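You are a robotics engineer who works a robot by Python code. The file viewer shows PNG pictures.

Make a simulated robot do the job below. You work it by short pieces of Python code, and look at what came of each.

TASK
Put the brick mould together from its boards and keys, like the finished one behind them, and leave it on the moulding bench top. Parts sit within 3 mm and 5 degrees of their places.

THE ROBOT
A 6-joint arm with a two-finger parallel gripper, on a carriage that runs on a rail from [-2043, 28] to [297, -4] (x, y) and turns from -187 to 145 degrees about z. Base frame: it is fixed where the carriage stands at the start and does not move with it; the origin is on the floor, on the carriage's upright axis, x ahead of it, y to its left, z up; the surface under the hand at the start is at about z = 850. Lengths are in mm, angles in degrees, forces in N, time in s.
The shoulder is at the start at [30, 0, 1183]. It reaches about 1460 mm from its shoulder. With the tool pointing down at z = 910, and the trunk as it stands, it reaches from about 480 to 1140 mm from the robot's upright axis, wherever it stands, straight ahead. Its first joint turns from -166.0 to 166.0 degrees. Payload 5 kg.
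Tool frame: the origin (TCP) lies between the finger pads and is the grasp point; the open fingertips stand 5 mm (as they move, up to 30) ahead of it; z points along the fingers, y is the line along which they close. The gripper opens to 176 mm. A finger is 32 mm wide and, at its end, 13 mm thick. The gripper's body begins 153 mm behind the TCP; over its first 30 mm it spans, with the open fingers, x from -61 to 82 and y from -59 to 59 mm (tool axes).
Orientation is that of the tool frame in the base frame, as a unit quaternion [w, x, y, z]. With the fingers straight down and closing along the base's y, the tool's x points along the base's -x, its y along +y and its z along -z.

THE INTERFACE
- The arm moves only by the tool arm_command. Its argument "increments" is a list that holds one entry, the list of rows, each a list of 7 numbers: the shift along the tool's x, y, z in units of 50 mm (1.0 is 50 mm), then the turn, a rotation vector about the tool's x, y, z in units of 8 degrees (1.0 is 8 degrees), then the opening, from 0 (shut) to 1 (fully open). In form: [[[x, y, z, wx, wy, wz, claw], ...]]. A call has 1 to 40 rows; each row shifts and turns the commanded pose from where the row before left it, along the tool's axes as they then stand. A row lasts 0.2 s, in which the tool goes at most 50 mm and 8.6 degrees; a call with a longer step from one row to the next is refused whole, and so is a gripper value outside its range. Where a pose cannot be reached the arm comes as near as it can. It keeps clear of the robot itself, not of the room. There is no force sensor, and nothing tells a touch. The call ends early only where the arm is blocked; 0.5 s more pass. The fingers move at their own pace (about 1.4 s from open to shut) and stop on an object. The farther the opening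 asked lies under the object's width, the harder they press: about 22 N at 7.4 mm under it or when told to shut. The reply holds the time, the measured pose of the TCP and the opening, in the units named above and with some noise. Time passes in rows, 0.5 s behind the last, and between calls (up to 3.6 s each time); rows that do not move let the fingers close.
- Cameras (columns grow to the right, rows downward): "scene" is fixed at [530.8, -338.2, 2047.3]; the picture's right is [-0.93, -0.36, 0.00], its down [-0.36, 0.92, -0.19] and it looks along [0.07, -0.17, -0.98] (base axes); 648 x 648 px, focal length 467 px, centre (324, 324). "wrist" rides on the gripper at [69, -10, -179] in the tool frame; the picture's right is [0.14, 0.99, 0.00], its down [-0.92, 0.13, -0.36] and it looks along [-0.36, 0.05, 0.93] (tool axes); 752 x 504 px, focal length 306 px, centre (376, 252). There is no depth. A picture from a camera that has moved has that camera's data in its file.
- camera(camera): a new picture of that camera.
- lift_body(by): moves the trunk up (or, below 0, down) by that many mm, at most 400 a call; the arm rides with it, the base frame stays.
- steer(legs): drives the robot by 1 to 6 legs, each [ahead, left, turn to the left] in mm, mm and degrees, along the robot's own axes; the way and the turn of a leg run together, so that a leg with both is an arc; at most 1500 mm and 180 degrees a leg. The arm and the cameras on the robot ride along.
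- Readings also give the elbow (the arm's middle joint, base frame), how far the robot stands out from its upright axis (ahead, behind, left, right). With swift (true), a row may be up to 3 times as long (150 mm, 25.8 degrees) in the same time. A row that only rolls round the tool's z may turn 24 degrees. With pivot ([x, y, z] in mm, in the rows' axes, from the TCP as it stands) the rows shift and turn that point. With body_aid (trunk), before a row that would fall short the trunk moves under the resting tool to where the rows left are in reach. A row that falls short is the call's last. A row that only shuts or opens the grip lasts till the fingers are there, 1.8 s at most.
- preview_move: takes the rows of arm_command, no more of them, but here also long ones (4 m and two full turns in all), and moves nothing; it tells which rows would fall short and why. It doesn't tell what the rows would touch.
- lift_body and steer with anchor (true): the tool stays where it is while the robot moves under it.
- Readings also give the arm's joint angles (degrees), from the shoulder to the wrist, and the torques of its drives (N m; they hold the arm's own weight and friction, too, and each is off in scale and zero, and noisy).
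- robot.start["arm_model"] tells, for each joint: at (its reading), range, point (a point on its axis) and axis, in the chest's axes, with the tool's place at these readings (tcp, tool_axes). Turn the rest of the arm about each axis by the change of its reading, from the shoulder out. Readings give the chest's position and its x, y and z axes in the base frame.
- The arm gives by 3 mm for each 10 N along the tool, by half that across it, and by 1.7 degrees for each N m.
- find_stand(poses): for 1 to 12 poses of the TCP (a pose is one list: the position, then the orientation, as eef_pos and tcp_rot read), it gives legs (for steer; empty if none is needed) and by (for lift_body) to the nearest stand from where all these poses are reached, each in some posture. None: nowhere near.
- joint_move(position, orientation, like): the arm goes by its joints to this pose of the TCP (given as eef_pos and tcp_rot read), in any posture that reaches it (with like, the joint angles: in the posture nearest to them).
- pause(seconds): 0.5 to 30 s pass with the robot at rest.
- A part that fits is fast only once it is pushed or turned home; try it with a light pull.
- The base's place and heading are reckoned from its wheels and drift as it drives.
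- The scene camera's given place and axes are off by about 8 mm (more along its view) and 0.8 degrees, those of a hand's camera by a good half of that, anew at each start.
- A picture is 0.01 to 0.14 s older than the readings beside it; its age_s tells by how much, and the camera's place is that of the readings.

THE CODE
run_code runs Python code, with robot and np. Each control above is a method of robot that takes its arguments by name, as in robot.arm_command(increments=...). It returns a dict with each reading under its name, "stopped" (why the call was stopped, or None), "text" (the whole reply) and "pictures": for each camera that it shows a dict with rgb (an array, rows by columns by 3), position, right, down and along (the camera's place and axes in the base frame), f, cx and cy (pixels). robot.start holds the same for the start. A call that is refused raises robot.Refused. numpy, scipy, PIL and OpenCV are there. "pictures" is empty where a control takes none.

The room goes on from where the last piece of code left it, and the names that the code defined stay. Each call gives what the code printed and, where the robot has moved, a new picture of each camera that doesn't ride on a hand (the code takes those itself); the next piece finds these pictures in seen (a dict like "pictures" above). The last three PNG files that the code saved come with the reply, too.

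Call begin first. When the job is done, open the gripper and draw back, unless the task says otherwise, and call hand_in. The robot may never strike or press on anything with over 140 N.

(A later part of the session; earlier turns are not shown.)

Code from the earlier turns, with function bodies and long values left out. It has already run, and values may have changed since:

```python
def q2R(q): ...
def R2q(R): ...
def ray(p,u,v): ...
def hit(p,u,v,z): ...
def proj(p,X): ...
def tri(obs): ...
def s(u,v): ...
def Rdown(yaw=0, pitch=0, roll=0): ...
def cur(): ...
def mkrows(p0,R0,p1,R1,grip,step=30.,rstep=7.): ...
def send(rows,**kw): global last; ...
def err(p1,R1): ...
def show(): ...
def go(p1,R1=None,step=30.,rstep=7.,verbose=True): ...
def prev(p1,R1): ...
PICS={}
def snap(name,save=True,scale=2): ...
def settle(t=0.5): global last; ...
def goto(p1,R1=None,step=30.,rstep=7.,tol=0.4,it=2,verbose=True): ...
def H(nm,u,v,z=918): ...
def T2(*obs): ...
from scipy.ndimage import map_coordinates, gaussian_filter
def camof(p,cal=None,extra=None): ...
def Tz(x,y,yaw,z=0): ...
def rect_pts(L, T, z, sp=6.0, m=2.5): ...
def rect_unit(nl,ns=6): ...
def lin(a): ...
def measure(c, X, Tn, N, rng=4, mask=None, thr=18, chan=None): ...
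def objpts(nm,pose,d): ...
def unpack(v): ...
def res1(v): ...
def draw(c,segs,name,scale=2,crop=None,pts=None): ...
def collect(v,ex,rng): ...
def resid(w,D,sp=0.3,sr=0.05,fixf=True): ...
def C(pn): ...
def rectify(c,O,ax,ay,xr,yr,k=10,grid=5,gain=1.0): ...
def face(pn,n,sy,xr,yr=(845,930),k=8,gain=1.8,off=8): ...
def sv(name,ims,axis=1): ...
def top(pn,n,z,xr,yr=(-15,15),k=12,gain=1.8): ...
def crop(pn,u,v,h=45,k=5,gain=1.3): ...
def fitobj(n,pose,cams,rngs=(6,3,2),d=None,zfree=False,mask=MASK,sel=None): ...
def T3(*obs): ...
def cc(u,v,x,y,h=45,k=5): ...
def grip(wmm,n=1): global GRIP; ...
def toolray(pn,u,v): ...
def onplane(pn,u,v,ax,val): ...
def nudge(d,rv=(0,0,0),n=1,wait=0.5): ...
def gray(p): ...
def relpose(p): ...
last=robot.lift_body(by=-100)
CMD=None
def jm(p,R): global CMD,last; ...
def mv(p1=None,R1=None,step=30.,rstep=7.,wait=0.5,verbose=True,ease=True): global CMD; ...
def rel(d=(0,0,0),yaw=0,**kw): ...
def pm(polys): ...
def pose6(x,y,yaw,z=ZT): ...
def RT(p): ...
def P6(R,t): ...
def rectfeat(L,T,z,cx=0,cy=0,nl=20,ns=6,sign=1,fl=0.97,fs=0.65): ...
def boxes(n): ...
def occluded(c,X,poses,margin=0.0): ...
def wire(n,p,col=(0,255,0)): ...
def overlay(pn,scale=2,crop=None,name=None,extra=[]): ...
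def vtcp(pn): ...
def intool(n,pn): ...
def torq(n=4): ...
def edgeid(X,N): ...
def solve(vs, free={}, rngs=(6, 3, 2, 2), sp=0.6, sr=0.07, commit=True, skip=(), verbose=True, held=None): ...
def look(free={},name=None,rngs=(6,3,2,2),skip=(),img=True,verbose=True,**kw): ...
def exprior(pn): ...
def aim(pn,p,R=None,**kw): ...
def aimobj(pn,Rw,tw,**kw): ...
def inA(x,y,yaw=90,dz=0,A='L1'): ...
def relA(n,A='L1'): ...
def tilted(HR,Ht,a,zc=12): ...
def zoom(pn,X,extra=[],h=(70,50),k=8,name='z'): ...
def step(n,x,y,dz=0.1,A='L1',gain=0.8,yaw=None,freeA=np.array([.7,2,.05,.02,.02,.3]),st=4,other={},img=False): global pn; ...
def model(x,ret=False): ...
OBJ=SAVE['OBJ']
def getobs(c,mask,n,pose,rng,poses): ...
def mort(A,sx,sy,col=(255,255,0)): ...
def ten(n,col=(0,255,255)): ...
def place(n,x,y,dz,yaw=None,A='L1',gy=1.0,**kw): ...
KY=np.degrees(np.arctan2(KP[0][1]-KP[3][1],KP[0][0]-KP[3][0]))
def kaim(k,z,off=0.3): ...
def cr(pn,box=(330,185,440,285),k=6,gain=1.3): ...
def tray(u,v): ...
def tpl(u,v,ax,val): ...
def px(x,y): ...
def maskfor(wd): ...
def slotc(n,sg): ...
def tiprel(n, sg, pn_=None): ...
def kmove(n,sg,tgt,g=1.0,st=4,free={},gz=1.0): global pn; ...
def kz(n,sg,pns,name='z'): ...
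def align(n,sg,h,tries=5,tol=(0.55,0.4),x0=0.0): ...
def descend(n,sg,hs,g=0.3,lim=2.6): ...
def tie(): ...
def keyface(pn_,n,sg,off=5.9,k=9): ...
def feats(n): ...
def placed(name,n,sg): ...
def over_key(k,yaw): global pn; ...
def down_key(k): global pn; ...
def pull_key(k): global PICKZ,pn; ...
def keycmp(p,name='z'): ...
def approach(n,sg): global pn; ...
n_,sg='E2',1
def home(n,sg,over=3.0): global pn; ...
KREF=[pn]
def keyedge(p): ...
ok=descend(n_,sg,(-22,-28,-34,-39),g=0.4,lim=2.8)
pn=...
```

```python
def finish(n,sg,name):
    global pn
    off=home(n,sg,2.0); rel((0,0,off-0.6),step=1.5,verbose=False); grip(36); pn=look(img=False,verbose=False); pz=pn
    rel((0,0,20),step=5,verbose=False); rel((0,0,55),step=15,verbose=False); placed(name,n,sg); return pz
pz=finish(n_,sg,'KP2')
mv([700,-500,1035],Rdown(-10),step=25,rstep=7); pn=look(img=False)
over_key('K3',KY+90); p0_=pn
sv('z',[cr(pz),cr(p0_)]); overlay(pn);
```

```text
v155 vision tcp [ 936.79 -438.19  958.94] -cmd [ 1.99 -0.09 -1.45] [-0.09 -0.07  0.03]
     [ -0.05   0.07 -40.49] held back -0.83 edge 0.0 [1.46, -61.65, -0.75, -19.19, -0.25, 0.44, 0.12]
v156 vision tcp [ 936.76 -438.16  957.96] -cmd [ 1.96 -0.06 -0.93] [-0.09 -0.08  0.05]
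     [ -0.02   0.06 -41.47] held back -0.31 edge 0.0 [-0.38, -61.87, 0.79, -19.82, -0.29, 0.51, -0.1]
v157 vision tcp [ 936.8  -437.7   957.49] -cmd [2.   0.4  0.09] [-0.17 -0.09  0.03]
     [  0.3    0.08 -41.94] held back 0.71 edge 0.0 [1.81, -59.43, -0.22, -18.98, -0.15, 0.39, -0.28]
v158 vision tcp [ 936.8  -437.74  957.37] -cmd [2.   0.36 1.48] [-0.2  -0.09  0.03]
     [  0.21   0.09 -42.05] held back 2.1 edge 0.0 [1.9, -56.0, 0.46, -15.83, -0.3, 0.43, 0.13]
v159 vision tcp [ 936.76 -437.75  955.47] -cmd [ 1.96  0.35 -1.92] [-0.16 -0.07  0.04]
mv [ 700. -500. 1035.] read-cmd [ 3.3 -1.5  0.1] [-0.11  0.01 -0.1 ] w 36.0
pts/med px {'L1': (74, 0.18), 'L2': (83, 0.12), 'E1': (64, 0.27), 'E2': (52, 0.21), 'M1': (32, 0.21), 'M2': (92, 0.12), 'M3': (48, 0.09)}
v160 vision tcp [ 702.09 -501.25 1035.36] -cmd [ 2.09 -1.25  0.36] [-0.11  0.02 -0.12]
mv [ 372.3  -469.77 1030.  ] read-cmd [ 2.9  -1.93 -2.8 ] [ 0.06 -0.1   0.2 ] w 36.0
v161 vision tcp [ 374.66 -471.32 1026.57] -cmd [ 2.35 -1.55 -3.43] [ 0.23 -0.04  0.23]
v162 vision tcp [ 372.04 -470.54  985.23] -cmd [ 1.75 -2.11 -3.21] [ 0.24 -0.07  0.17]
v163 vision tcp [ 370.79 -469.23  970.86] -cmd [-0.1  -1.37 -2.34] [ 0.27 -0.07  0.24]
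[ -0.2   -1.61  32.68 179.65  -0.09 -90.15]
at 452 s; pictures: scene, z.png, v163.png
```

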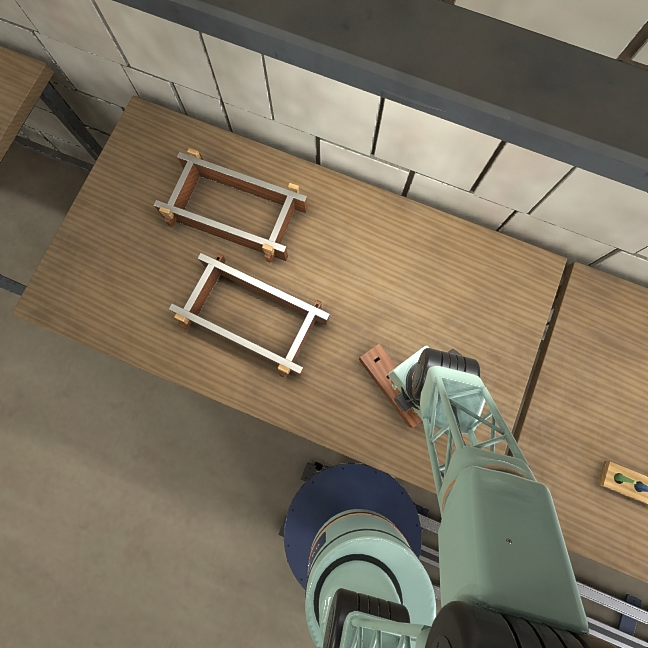

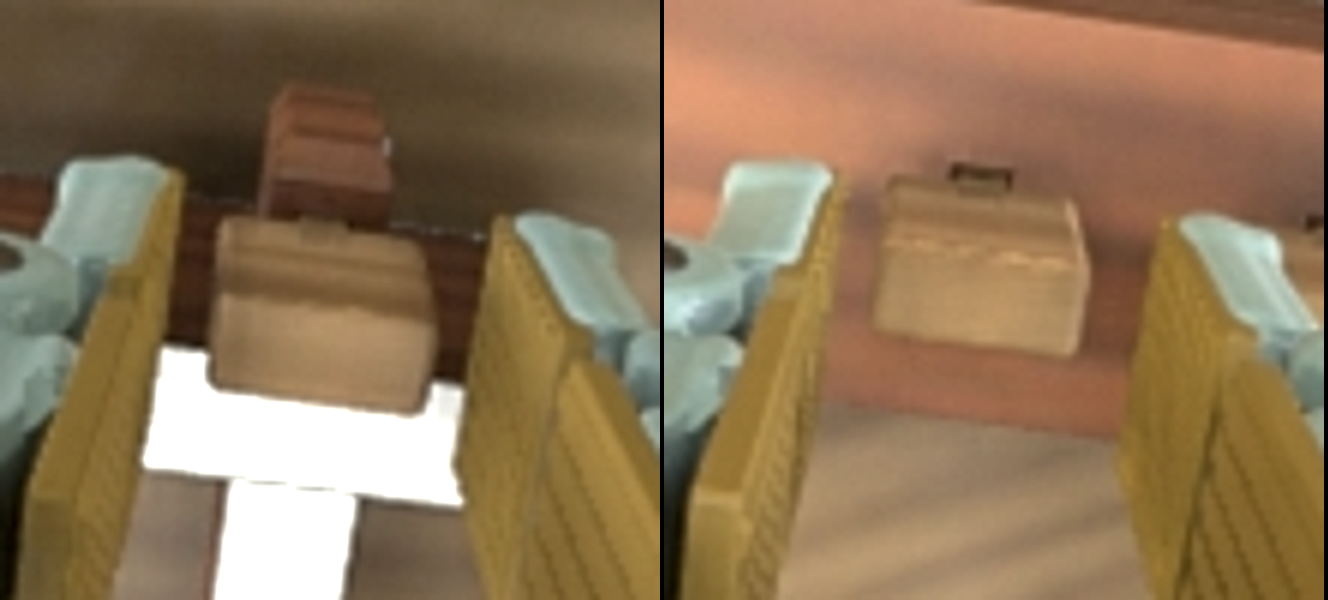

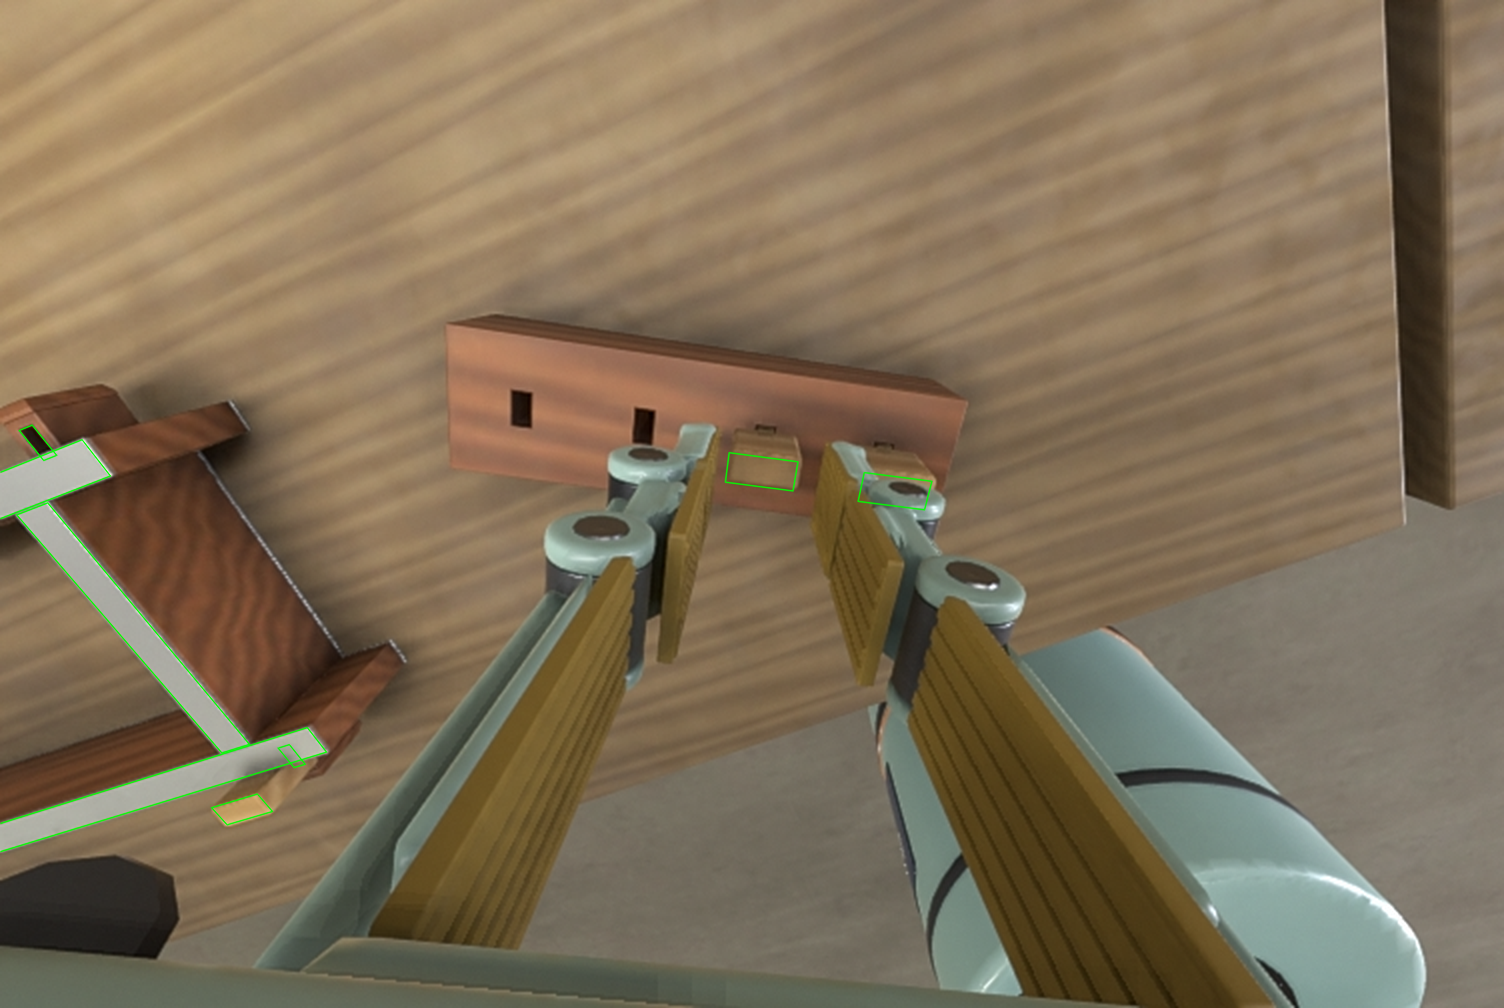

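```python
tp,tR=vtcp(pn)
for k in('K3','K4'): OBJ[k][:2]+=(tR@[0.8,0.8,0])[:2]
down_key('K3'); sv('z',[cr('v131'),cr(pn)])
```

```text
v164 vision tcp [ 371.76 -470.91  954.99] -cmd [ 0.42 -2.45 -2.85] [0.27 0.01 0.25]
   key in tool [-0.4   0.91 16.81]
at 454 s; pictures: scene, z.png
```

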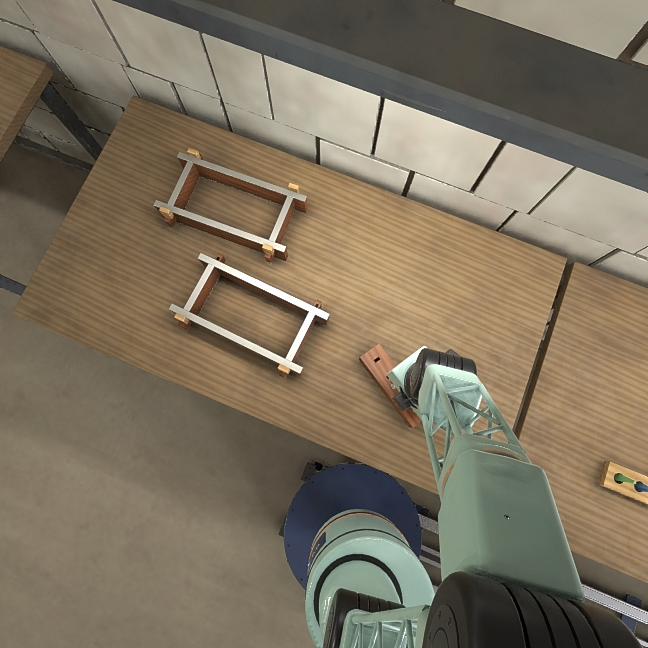

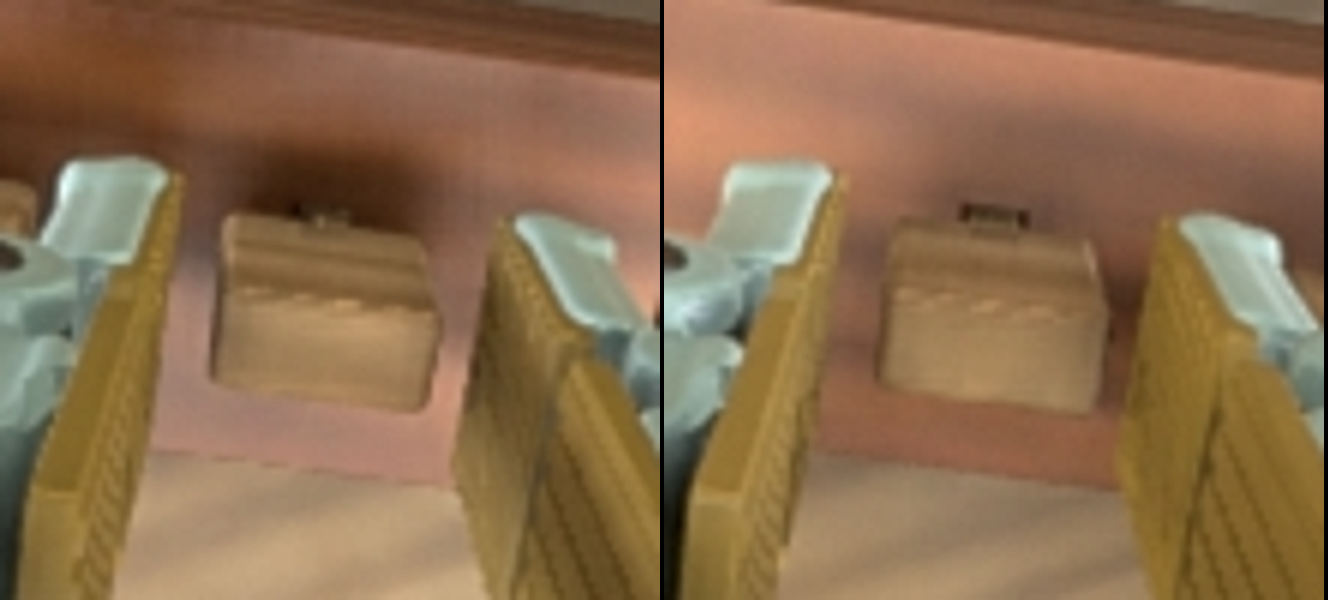

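```python
pull_key('K3'); keycmp(pn)
```

```text
v165 vision tcp [ 372.16 -470.73  954.72] -cmd [ 0.81 -2.26 -3.13] [ 0.27 -0.    0.24]
width 26.2 pick z 954.7159007964106
v166 vision tcp [ 372.54 -470.42 1040.81] -cmd [ 1.2  -1.95 -4.03] [ 0.28 -0.09  0.22]
at 465 s; pictures: scene, z.png
```

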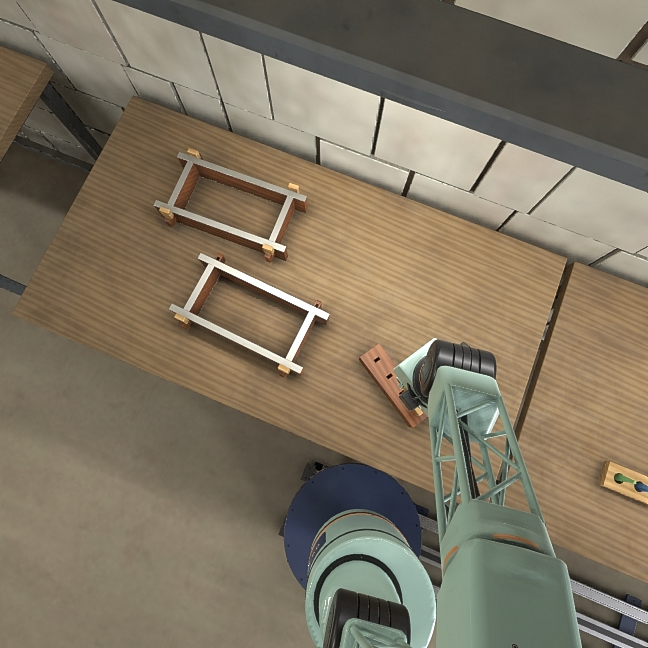

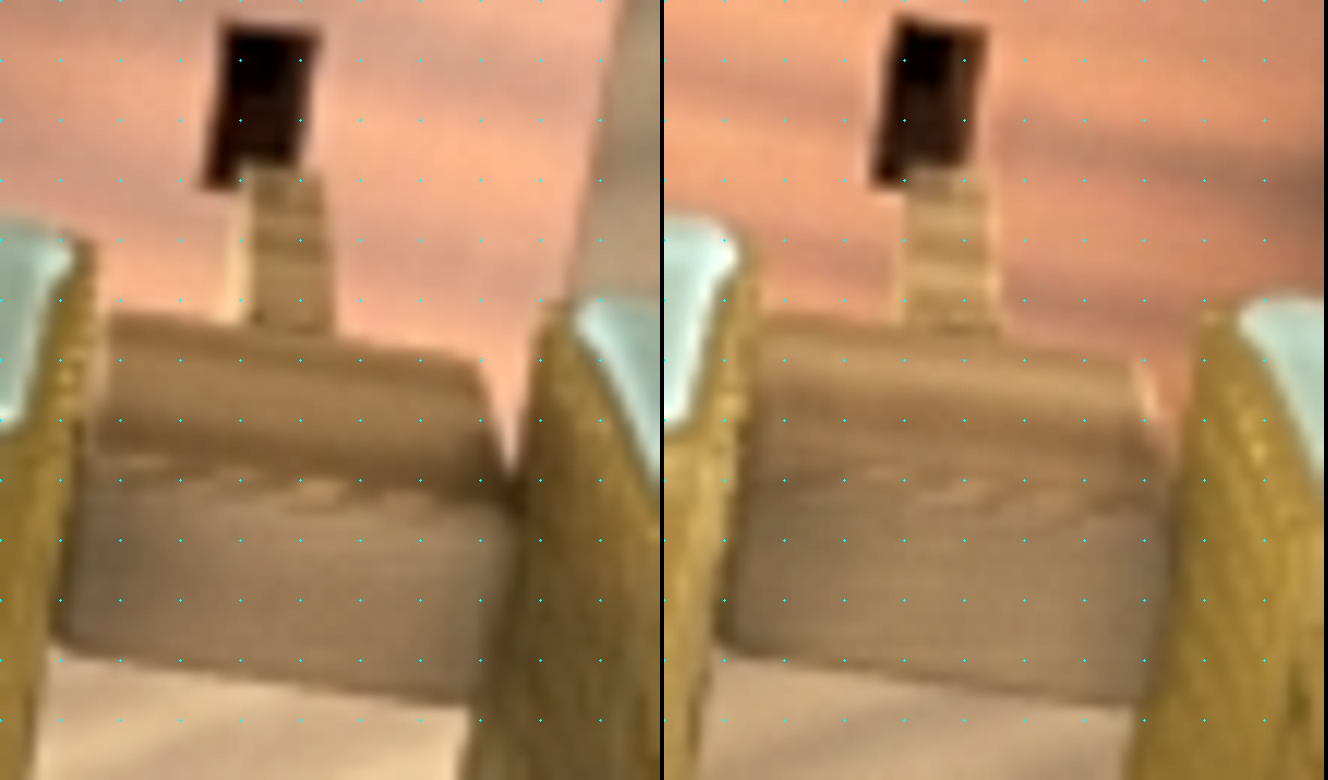

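```python
TIP=np.array([-0.1,0.9,93.4]); n_,sg='E2',-1
rel((0,0,6),verbose=False)
approach(n_,sg); overlay(pn);
```

```text
mv [ 923.95 -616.01 1047.  ] read-cmd [ 2.35 -2.69 -3.3 ] [-0.25 -0.23 -0.09] w 26.2
pts/med px {'L1': (91, 0.1), 'L2': (74, 0.33), 'E1': (67, 0.15), 'E2': (43, 0.4), 'M1': (132, 0.25), 'M3': (32, 0.11), 'M4': (28, 0.25)}
v167 vision tcp [ 926.54 -618.24 1044.27] -cmd [ 2.59 -2.22 -2.73] [-0.1  -0.22 -0.2 ]
[ 4.06 -2.22 45.34]
v168 vision tcp [ 924.75 -616.49 1028.09] -cmd [ 2.51 -1.46 -1.57] [-0.09 -0.23 -0.2 ]
    tip rel [ 2.44 -0.33 29.16]
v169 vision tcp [ 924.64 -615.91 1011.73] -cmd [ 2.59 -1.03 -0.77] [-0.12 -0.22 -0.2 ]
    tip rel [ 1.9  -0.15 12.8 ]
v170 vision tcp [ 924.41 -615.51 1006.09] -cmd [ 2.36 -1.97 -1.37] [-0.14 -0.2  -0.2 ]
    tip rel [1.57 0.13 7.16]
v171 vision tcp [ 924.92 -614.27 1005.01] -cmd [ 2.68 -1.81 -1.92] [-0.18 -0.18 -0.19]
    tip rel [ 0.36 -0.24  6.08]
aligned True
at 481 s; pictures: scene, z.png, v171.png
```

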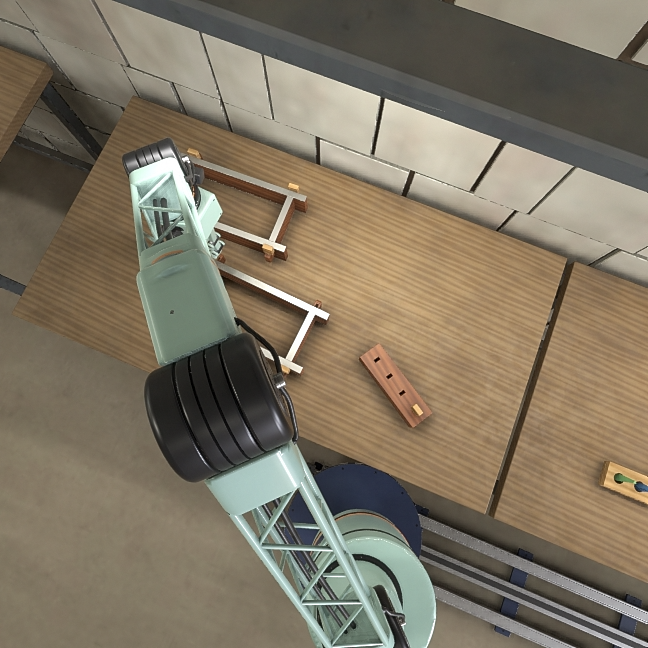

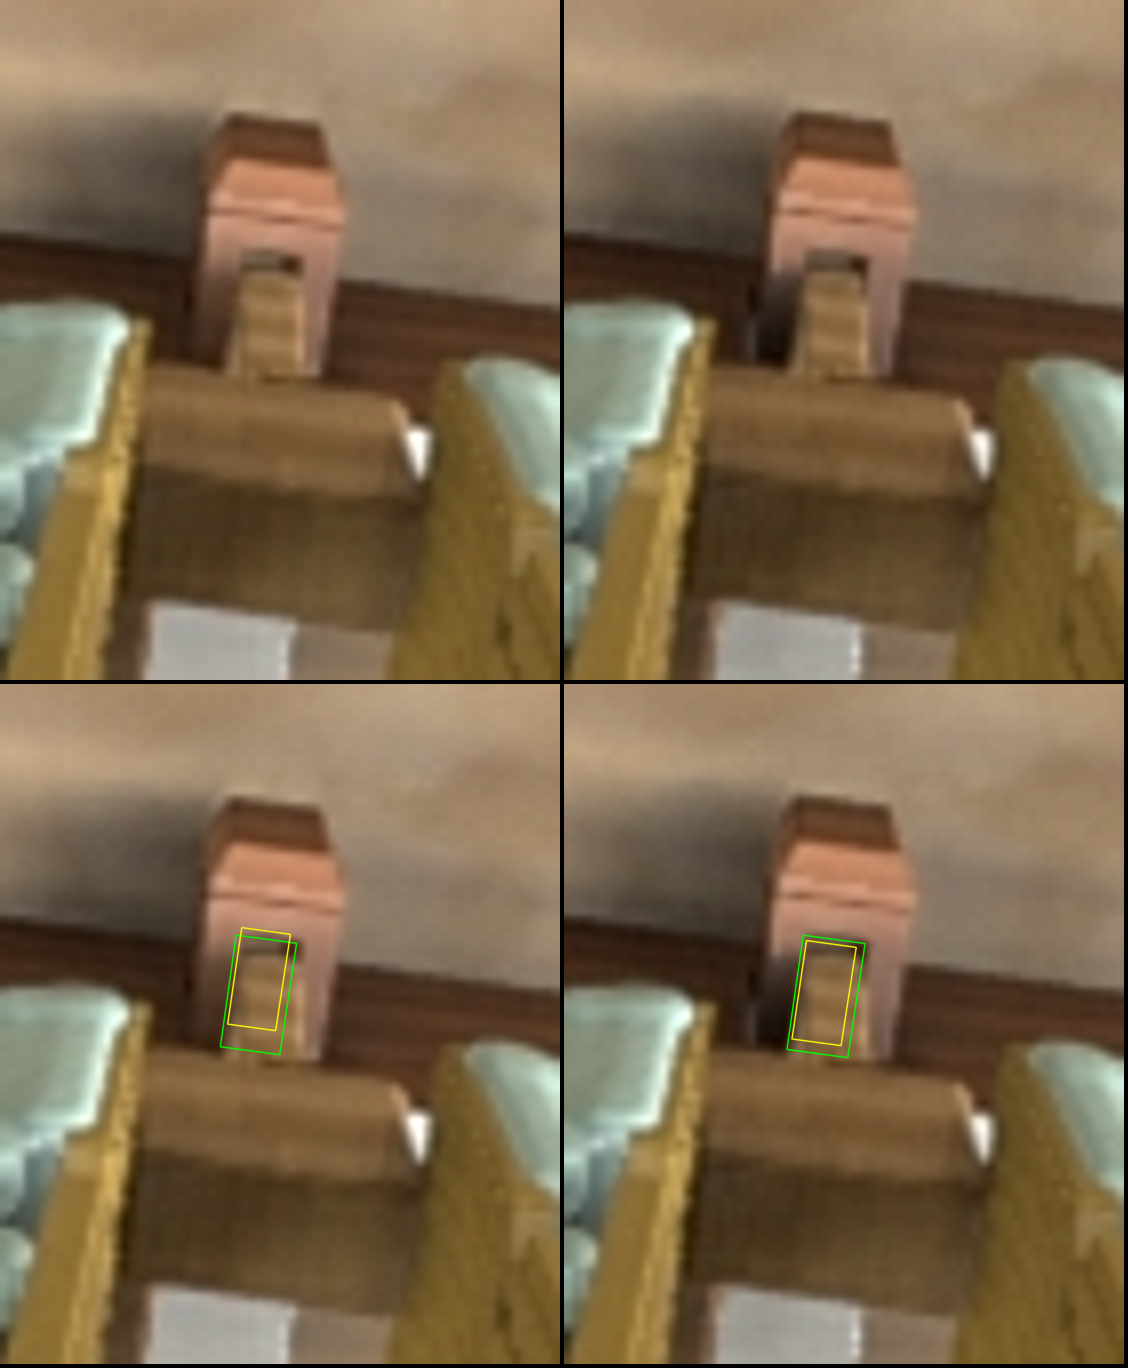

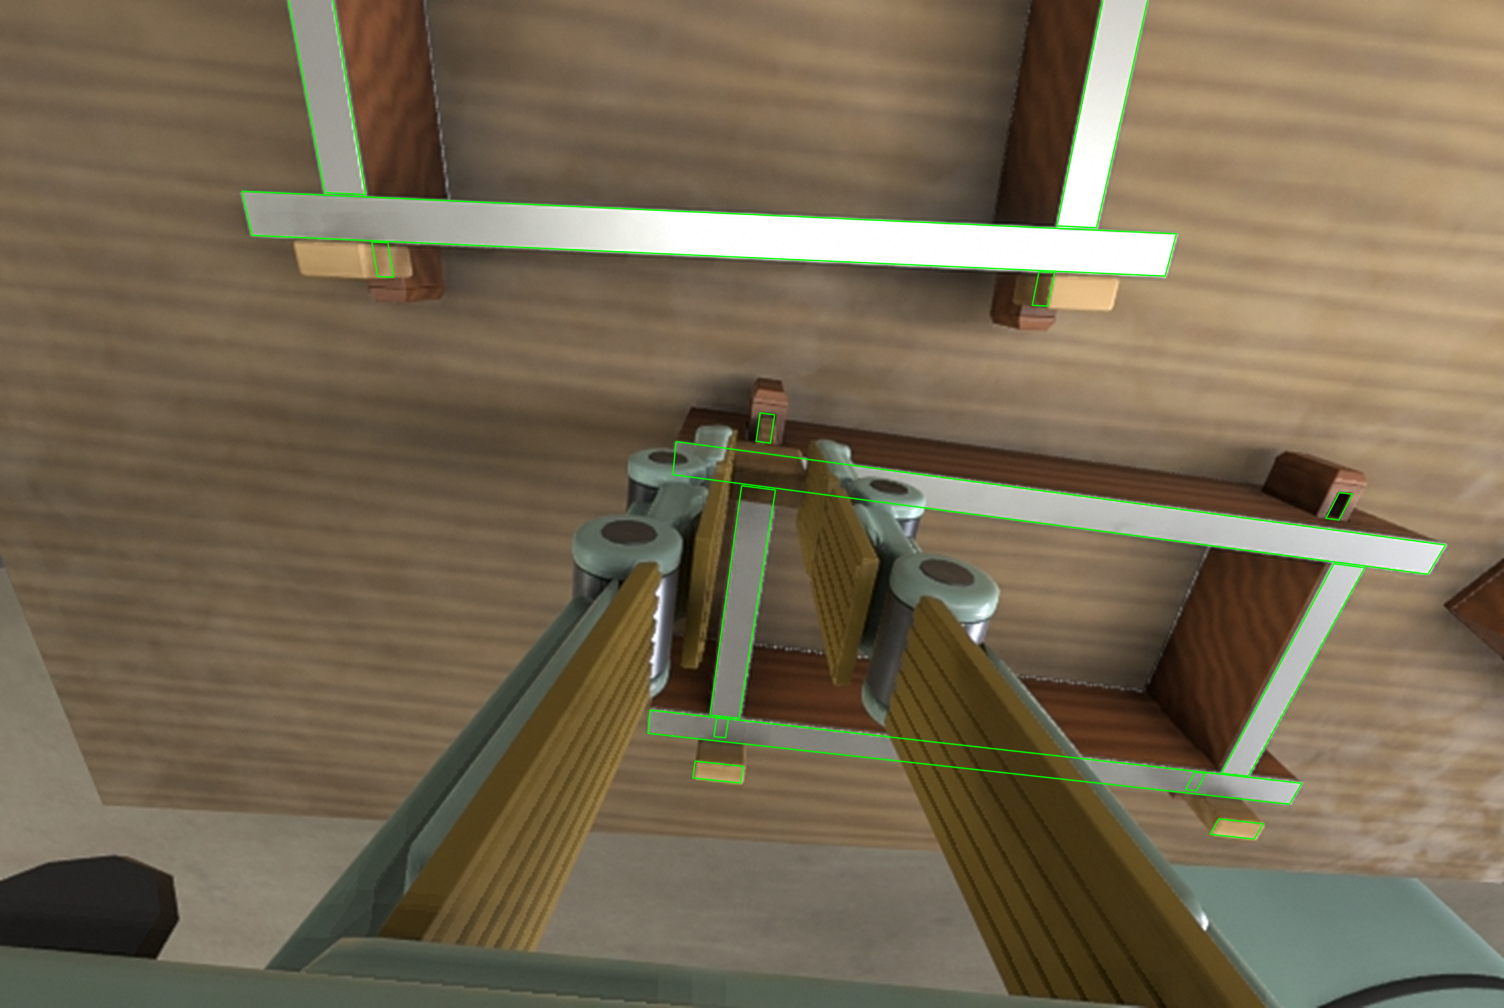

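```python
FB=np.array([.7,.5,.05,.02,.02,.3])
solve(['v168','v169','v170','v171'],{n:FB for n in('L1','L2','E1','E2')})
for n in('E1','E2','L2'): print(n,relA(n))
print(tiprel(n_,sg)[0]); p0_=pn
ok=align(n_,sg,5.5,tries=6); KREF=[pn]; p1=pn
if ok: ok=descend(n_,sg,(2.5,-0.5,-3.5,-6.5,-10),g=0.3,lim=2.8)
kz(n_,sg,[p1,pn]); print(ok)
```

```text
pts/med px {'L1': (359, 0.09), 'L2': (338, 0.1), 'E1': (272, 0.12), 'E2': (174, 0.26), 'M1': (527, 0.12), 'M3': (109, 0.1), 'M4': (92, 0.15)}
   L1 [ 784.7  -588.82  923.53    0.      0.01   -4.49] d [ 0.01 -0.5  -0.02  0.    0.01  0.01] sd [0.14 0.08 0.05 0.02 0.02 0.01]
   L2 [ 795.99 -443.6   923.52   -0.     -0.     -4.48] d [-0.06 -1.08 -0.03 -0.    0.01 -0.07] sd [0.09 0.13 0.05 0.02 0.02 0.02]
   E1 [ 650.26 -504.8   923.54   -0.      0.01   85.66] d [ 0.29 -0.43  0.01 -0.    0.01  0.18] sd [0.12 0.1  0.05 0.02 0.02 0.04]
   E2 [ 930.32 -526.13  923.56    0.     -0.01   85.63] d [-0.47  0.35  0.03  0.   -0.01  0.01] sd [0.08 0.17 0.05 0.02 0.02 0.03]
E1 [-140.6    73.23   -0.01   -0.01    0.01   90.15]
E2 [140.27  73.91   0.04  -0.01  -0.01  90.13]
L2 [ -0.12 145.66  -0.01  -0.    -0.01   0.01]
[ 0.88 -0.69  5.81]
v172 vision tcp [ 923.5  -614.1  1004.79] -cmd [ 1.71 -2.29 -1.89] [-0.31 -0.18 -0.18]
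    tip rel [0.81 0.67 5.84]
v173 vision tcp [ 924.36 -614.06 1004.72] -cmd [ 2.05 -2.78 -1.69] [-0.35 -0.12 -0.18]
    tip rel [ 0.78 -0.09  5.77]
v174 vision tcp [ 924.8  -613.07 1004.75] -cmd [ 2.52 -2.34 -1.45] [-0.39 -0.08 -0.17]
    tip rel [-0.17 -0.39  5.8 ]
v175 vision tcp [ 925.47 -612.58 1001.47] -cmd [ 3.3  -1.81 -1.43] [-0.38 -0.19 -0.18]
    tip rel [-0.74 -1.2   2.52]
    held back 0.02 key edge 0.1 T [0.14, -68.93, -0.15, -20.04, 0.33, 0.91, -0.11]
v176 vision tcp [ 925.13 -612.9   997.18] -cmd [ 3.35 -1.94 -2.72] [-0.21 -0.13 -0.19]
    tip rel [-0.65 -0.77 -1.77]
    held back -1.27 key edge 0.1 T [-1.03, -70.68, -0.37, -20.99, 0.15, 0.28, 0.0]
v177 vision tcp [ 924.28 -613.33  994.04] -cmd [ 2.74 -2.19 -2.86] [-0.15 -0.18 -0.19]
    tip rel [-0.28 -0.03 -4.91]
    held back -1.41 key edge 0.1 T [1.32, -70.6, -0.14, -20.61, -0.19, 0.34, -0.08]
v178 vision tcp [ 924.22 -613.07  991.3 ] -cmd [ 2.69 -1.84 -2.6 ] [-0.19 -0.18 -0.19]
    tip rel [-0.47  0.06 -7.65]
    held back -1.15 key edge 0.1 T [0.72, -69.59, -0.1, -21.93, -0.07, 0.39, -0.03]
v179 vision tcp [ 923.82 -613.79  987.94] -cmd [ 2.28 -2.43 -2.46] [ 0.03 -0.27 -0.18]
    tip rel [ -0.07   0.27 -11.02]
    held back -1.02 key edge 0.1 T [1.48, -69.22, 0.49, -22.52, -0.56, 0.24, -0.11]
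True
at 490 s; pictures: scene, z.png
```

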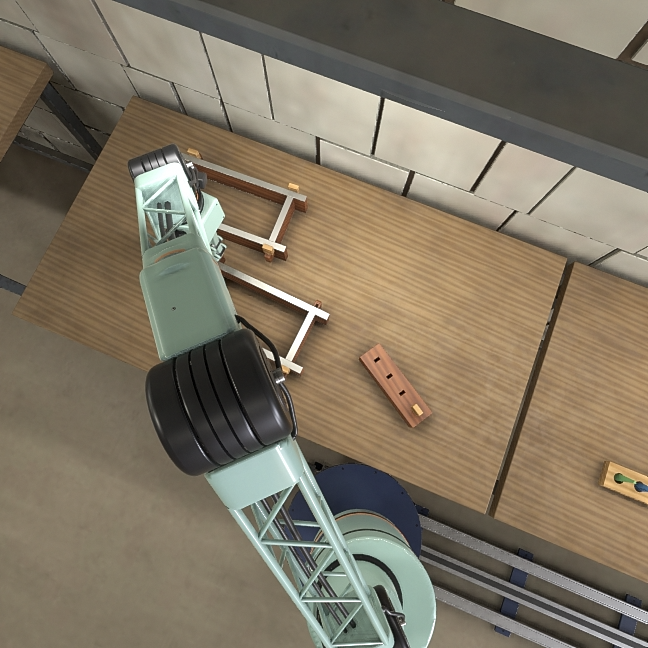

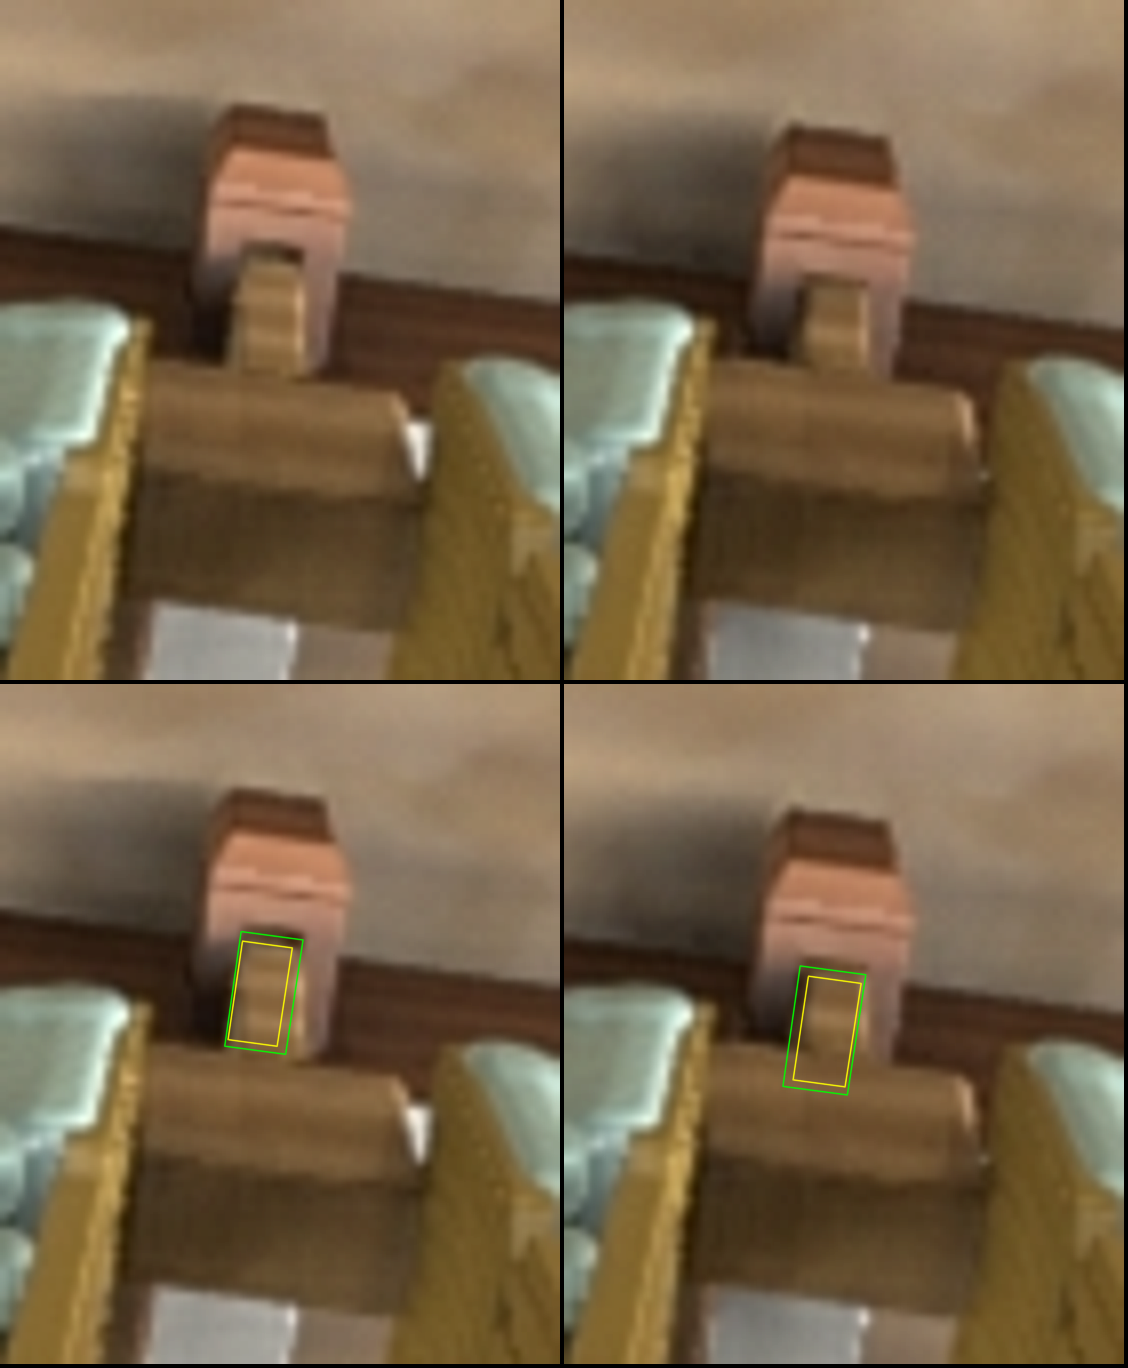

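```python
tie()
ok=descend(n_,sg,(-16,-22,-28,-34,-39),g=0.4,lim=2.8)
if ok:
    pz=finish(n_,sg,'KP3')
    mv([650,-560,1035],step=25); pn=look({n:FB for n in('L1','L2','E1','E2')},img=False); tie()
    over_key('K4',KY+90); p0_=pn
    sv('z',[cr(pz),cr(p0_)]); show()
```

```text
v180 vision tcp [ 923.8  -613.61  982.38] -cmd [ 2.19 -1.78 -3.04] [-0.14 -0.18 -0.18]
    tip rel [ -1.04   0.44 -16.58]
    held back -0.58 key edge 0.0 T [0.55, -69.64, 0.44, -22.44, -0.31, 0.34, -0.07]
v181 vision tcp [ 923.48 -613.84  976.33] -cmd [ 1.73 -1.58 -3.08] [-0.08 -0.26 -0.17]
    tip rel [ -0.9    0.61 -22.62]
    held back -0.62 key edge -0.1 T [1.35, -69.25, -1.06, -20.99, -0.22, 0.57, -0.06]
v182 vision tcp [ 923.68 -614.25  970.48] -cmd [ 1.71 -1.61 -2.93] [-0.03 -0.18 -0.17]
    tip rel [ -0.58   0.52 -28.47]
    held back -0.47 key edge -0.1 T [1.31, -71.02, -0.2, -21.63, -0.32, 0.26, 0.13]
v183 vision tcp [ 924.19 -614.65  964.87] -cmd [ 2.03 -1.76 -2.54] [-0.16 -0.16 -0.18]
    tip rel [ -0.    -0.   -34.08]
    held back -0.08 key edge -0.2 T [0.23, -71.54, -0.03, -20.39, -0.28, 0.27, 0.02]
v184 vision tcp [ 924.02 -614.56  960.12] -cmd [ 1.86 -1.67 -2.29] [-0.26 -0.14 -0.14]
    tip rel [  0.09   0.2  -38.83]
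    held back 0.17 key edge -0.1 T [-0.64, -71.09, -0.31, -20.71, 0.52, 0.82, -0.13]
v185 vision tcp [ 924.08 -614.61  959.04] -cmd [ 1.93 -1.72 -1.87] [-0.19 -0.17 -0.16]
     [  0.02   0.09 -39.91] held back 0.42 edge 0.0 [0.53, -70.94, -1.13, -21.25, 0.07, 0.48, 0.15]
v186 vision tcp [ 924.5  -614.45  957.19] -cmd [ 2.35 -1.56 -2.23] [-0.26 -0.1  -0.13]
     [ -0.05  -0.22 -41.76] held back 0.06 edge 0.0 [-0.56, -70.81, -0.29, -20.8, 0.53, 0.57, 0.07]
v187 vision tcp [ 924.48 -614.51  956.54] -cmd [ 2.32 -1.63 -1.37] [-0.17 -0.19 -0.17]
     [ -0.15  -0.33 -42.41] held back 0.92 edge 0.1 [0.07, -69.35, -1.28, -19.93, 0.11, 0.32, -0.03]
v188 vision tcp [ 924.11 -614.67  956.46] -cmd [ 1.95 -1.79  0.04] [-0.06 -0.35 -0.24]
     [ -0.16  -0.22 -42.5 ] held back 2.33 edge 0.1 [2.61, -64.63, -0.2, -17.71, -0.57, 0.35, 0.06]
v189 vision tcp [ 924.02 -615.26  955.36] -cmd [ 1.87 -2.37 -2.78] [-0.14 -0.23 -0.2 ]
mv [ 650. -560. 1035.] read-cmd [ 3.9 -3.1 -2.3] [-0.01 -0.32 -0.16] w 35.7
pts/med px {'L1': (122, 0.1), 'L2': (97, 0.13), 'E1': (67, 0.17), 'E2': (56, 0.09), 'M1': (64, 0.1), 'M3': (4, 0.15), 'K4': (24, 0.14)}
   L1 [ 784.52 -588.67  923.54   -0.     -0.     -4.44] d [-0.17  0.15  0.01 -0.   -0.01  0.05] sd [0.16 0.14 0.05 0.02 0.02 0.02]
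   L2 [ 795.74 -443.2   923.54   -0.      0.     -4.46] d [-0.25  0.39  0.02 -0.    0.    0.02] sd [0.2  0.2  0.05 0.02 0.02 0.03]
   E1 [ 650.06 -504.17  923.55    0.     -0.     85.66] d [-0.17  1.03  0.01  0.   -0.01  0.  ] sd [0.17 0.18 0.05 0.02 0.02 0.05]
   E2 [ 930.55 -526.76  923.51   -0.      0.01   85.37] d [ 0.31  0.44 -0.04 -0.    0.01 -0.27] sd [0.2  0.18 0.05 0.02 0.02 0.07]
v190 vision tcp [ 654.16 -562.64 1032.87] -cmd [ 4.16 -2.64 -2.13] [-0.13 -0.16 -0.24]
mv [ 329.53 -443.56 1030.  ] read-cmd [ 2.67 -2.54 -6.1 ] [-0.1  -0.06  0.05] w 35.7
v191 vision tcp [ 331.4  -446.16 1024.66] -cmd [ 1.88 -2.6  -5.34] [-0.1   0.11  0.06]
v192 vision tcp [ 330.51 -443.11  985.45] -cmd [ 2.52 -1.93 -4.9 ] [-0.11  0.14  0.04]
v193 vision tcp [ 329.76 -443.04  970.83] -cmd [ 2.41 -1.21 -4.07] [-0.18  0.13  0.05]
[   0.44   -0.09   32.01 -179.83   -0.37  -90.53]
t 519.6 pos [ 329.4 -444.   970. ] q [0.0, -0.484, 0.875, -0.001] w 35.7 J [87.3, 13.1, 0.0, 140.6, -0.1, 26.2, -145.3] T [0.94, -33.85, -0.6, -12.93, -0.24, 0.32, -0.1]
at 520 s; pictures: scene, z.png
```

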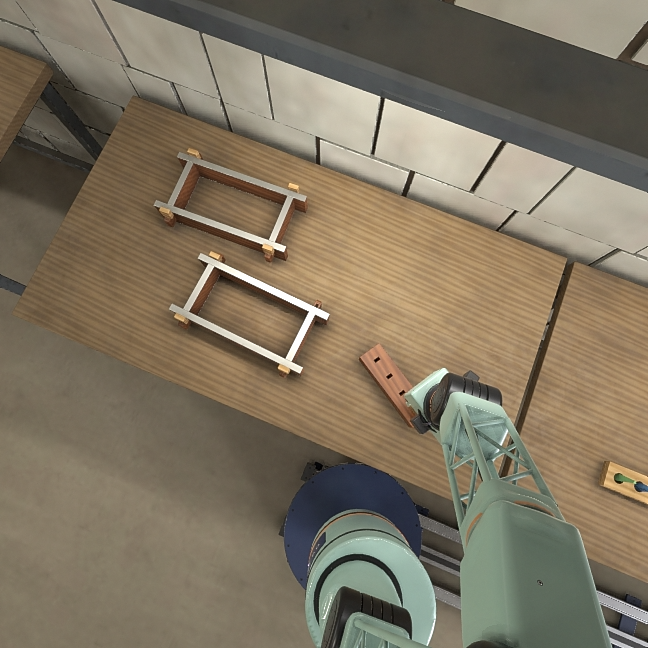

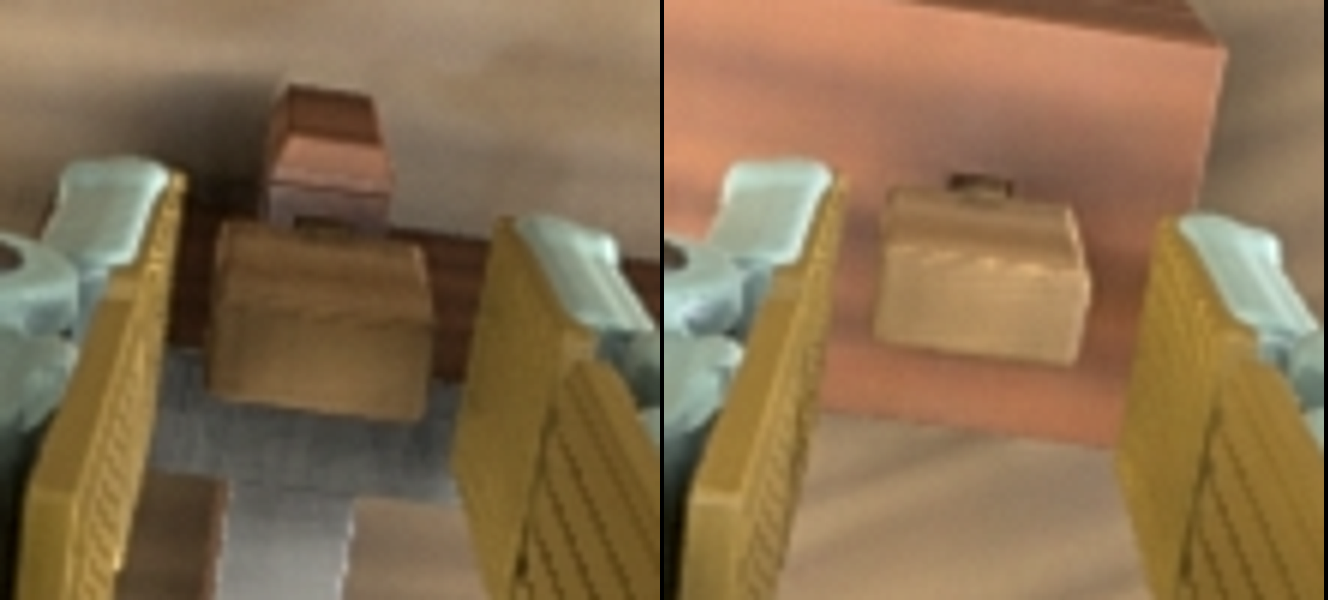

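```python
tp,tR=vtcp(pn); OBJ['K4'][:2]+=(tR@[-0.9,-0.7,0])[:2]
down_key('K4'); sv('z',[cr('v131'),cr(pn)])
```

```text
v194 vision tcp [ 330.36 -442.87  956.06] -cmd [ 2.3  -0.84 -3.5 ] [-0.28  0.08 -0.01]
   key in tool [ 0.04 -0.33 17.24]
v195 vision tcp [ 331.5  -444.11  954.59] -cmd [ 3.1  -1.77 -4.64] [-0.12  0.07  0.04]
   key in tool [-0.36  1.27 15.77]
v196 vision tcp [ 330.2  -443.2   955.94] -cmd [ 2.14 -1.3  -3.84] [-0.1   0.03  0.01]
   key in tool [-0.27 -0.31 17.12]
v197 vision tcp [ 330.51 -443.18  954.36] -cmd [ 2.01 -1.17 -5.15] [-0.16 -0.02  0.03]
   key in tool [-0.08 -0.04 15.54]
at 524 s; pictures: scene, z.png
```

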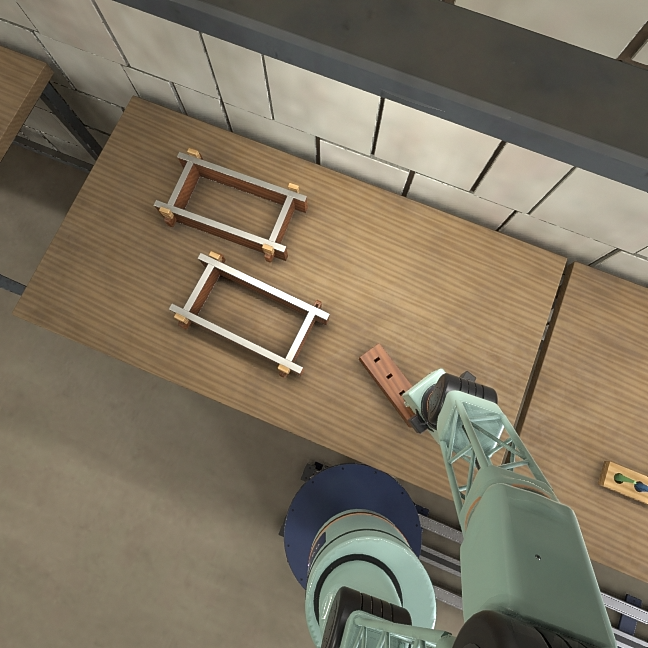

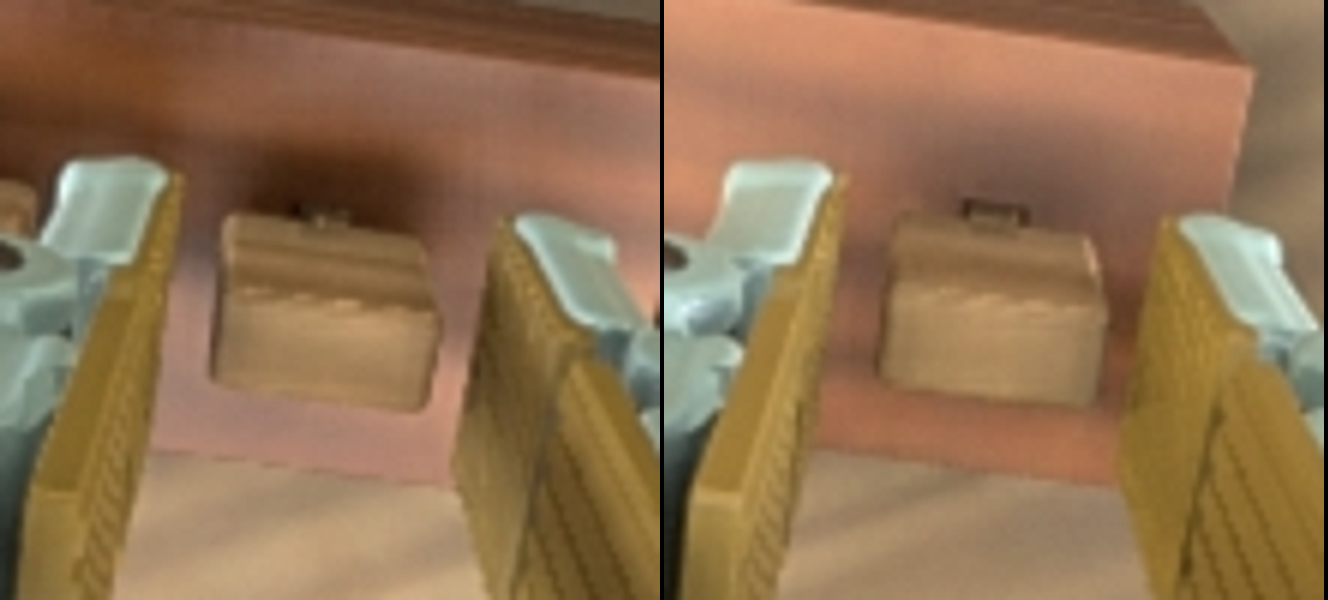

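```python
pull_key('K4'); keycmp(pn)
```

```text
v198 vision tcp [ 330.51 -443.12  954.32] -cmd [ 2.01 -1.11 -5.19] [-0.16 -0.02  0.03]
width 26.1 pick z 954.3215437898107
v199 vision tcp [ 329.6  -443.   1041.58] -cmd [ 1.1  -1.   -4.93] [-0.1   0.04  0.01]
at 535 s; pictures: scene, z.png
```

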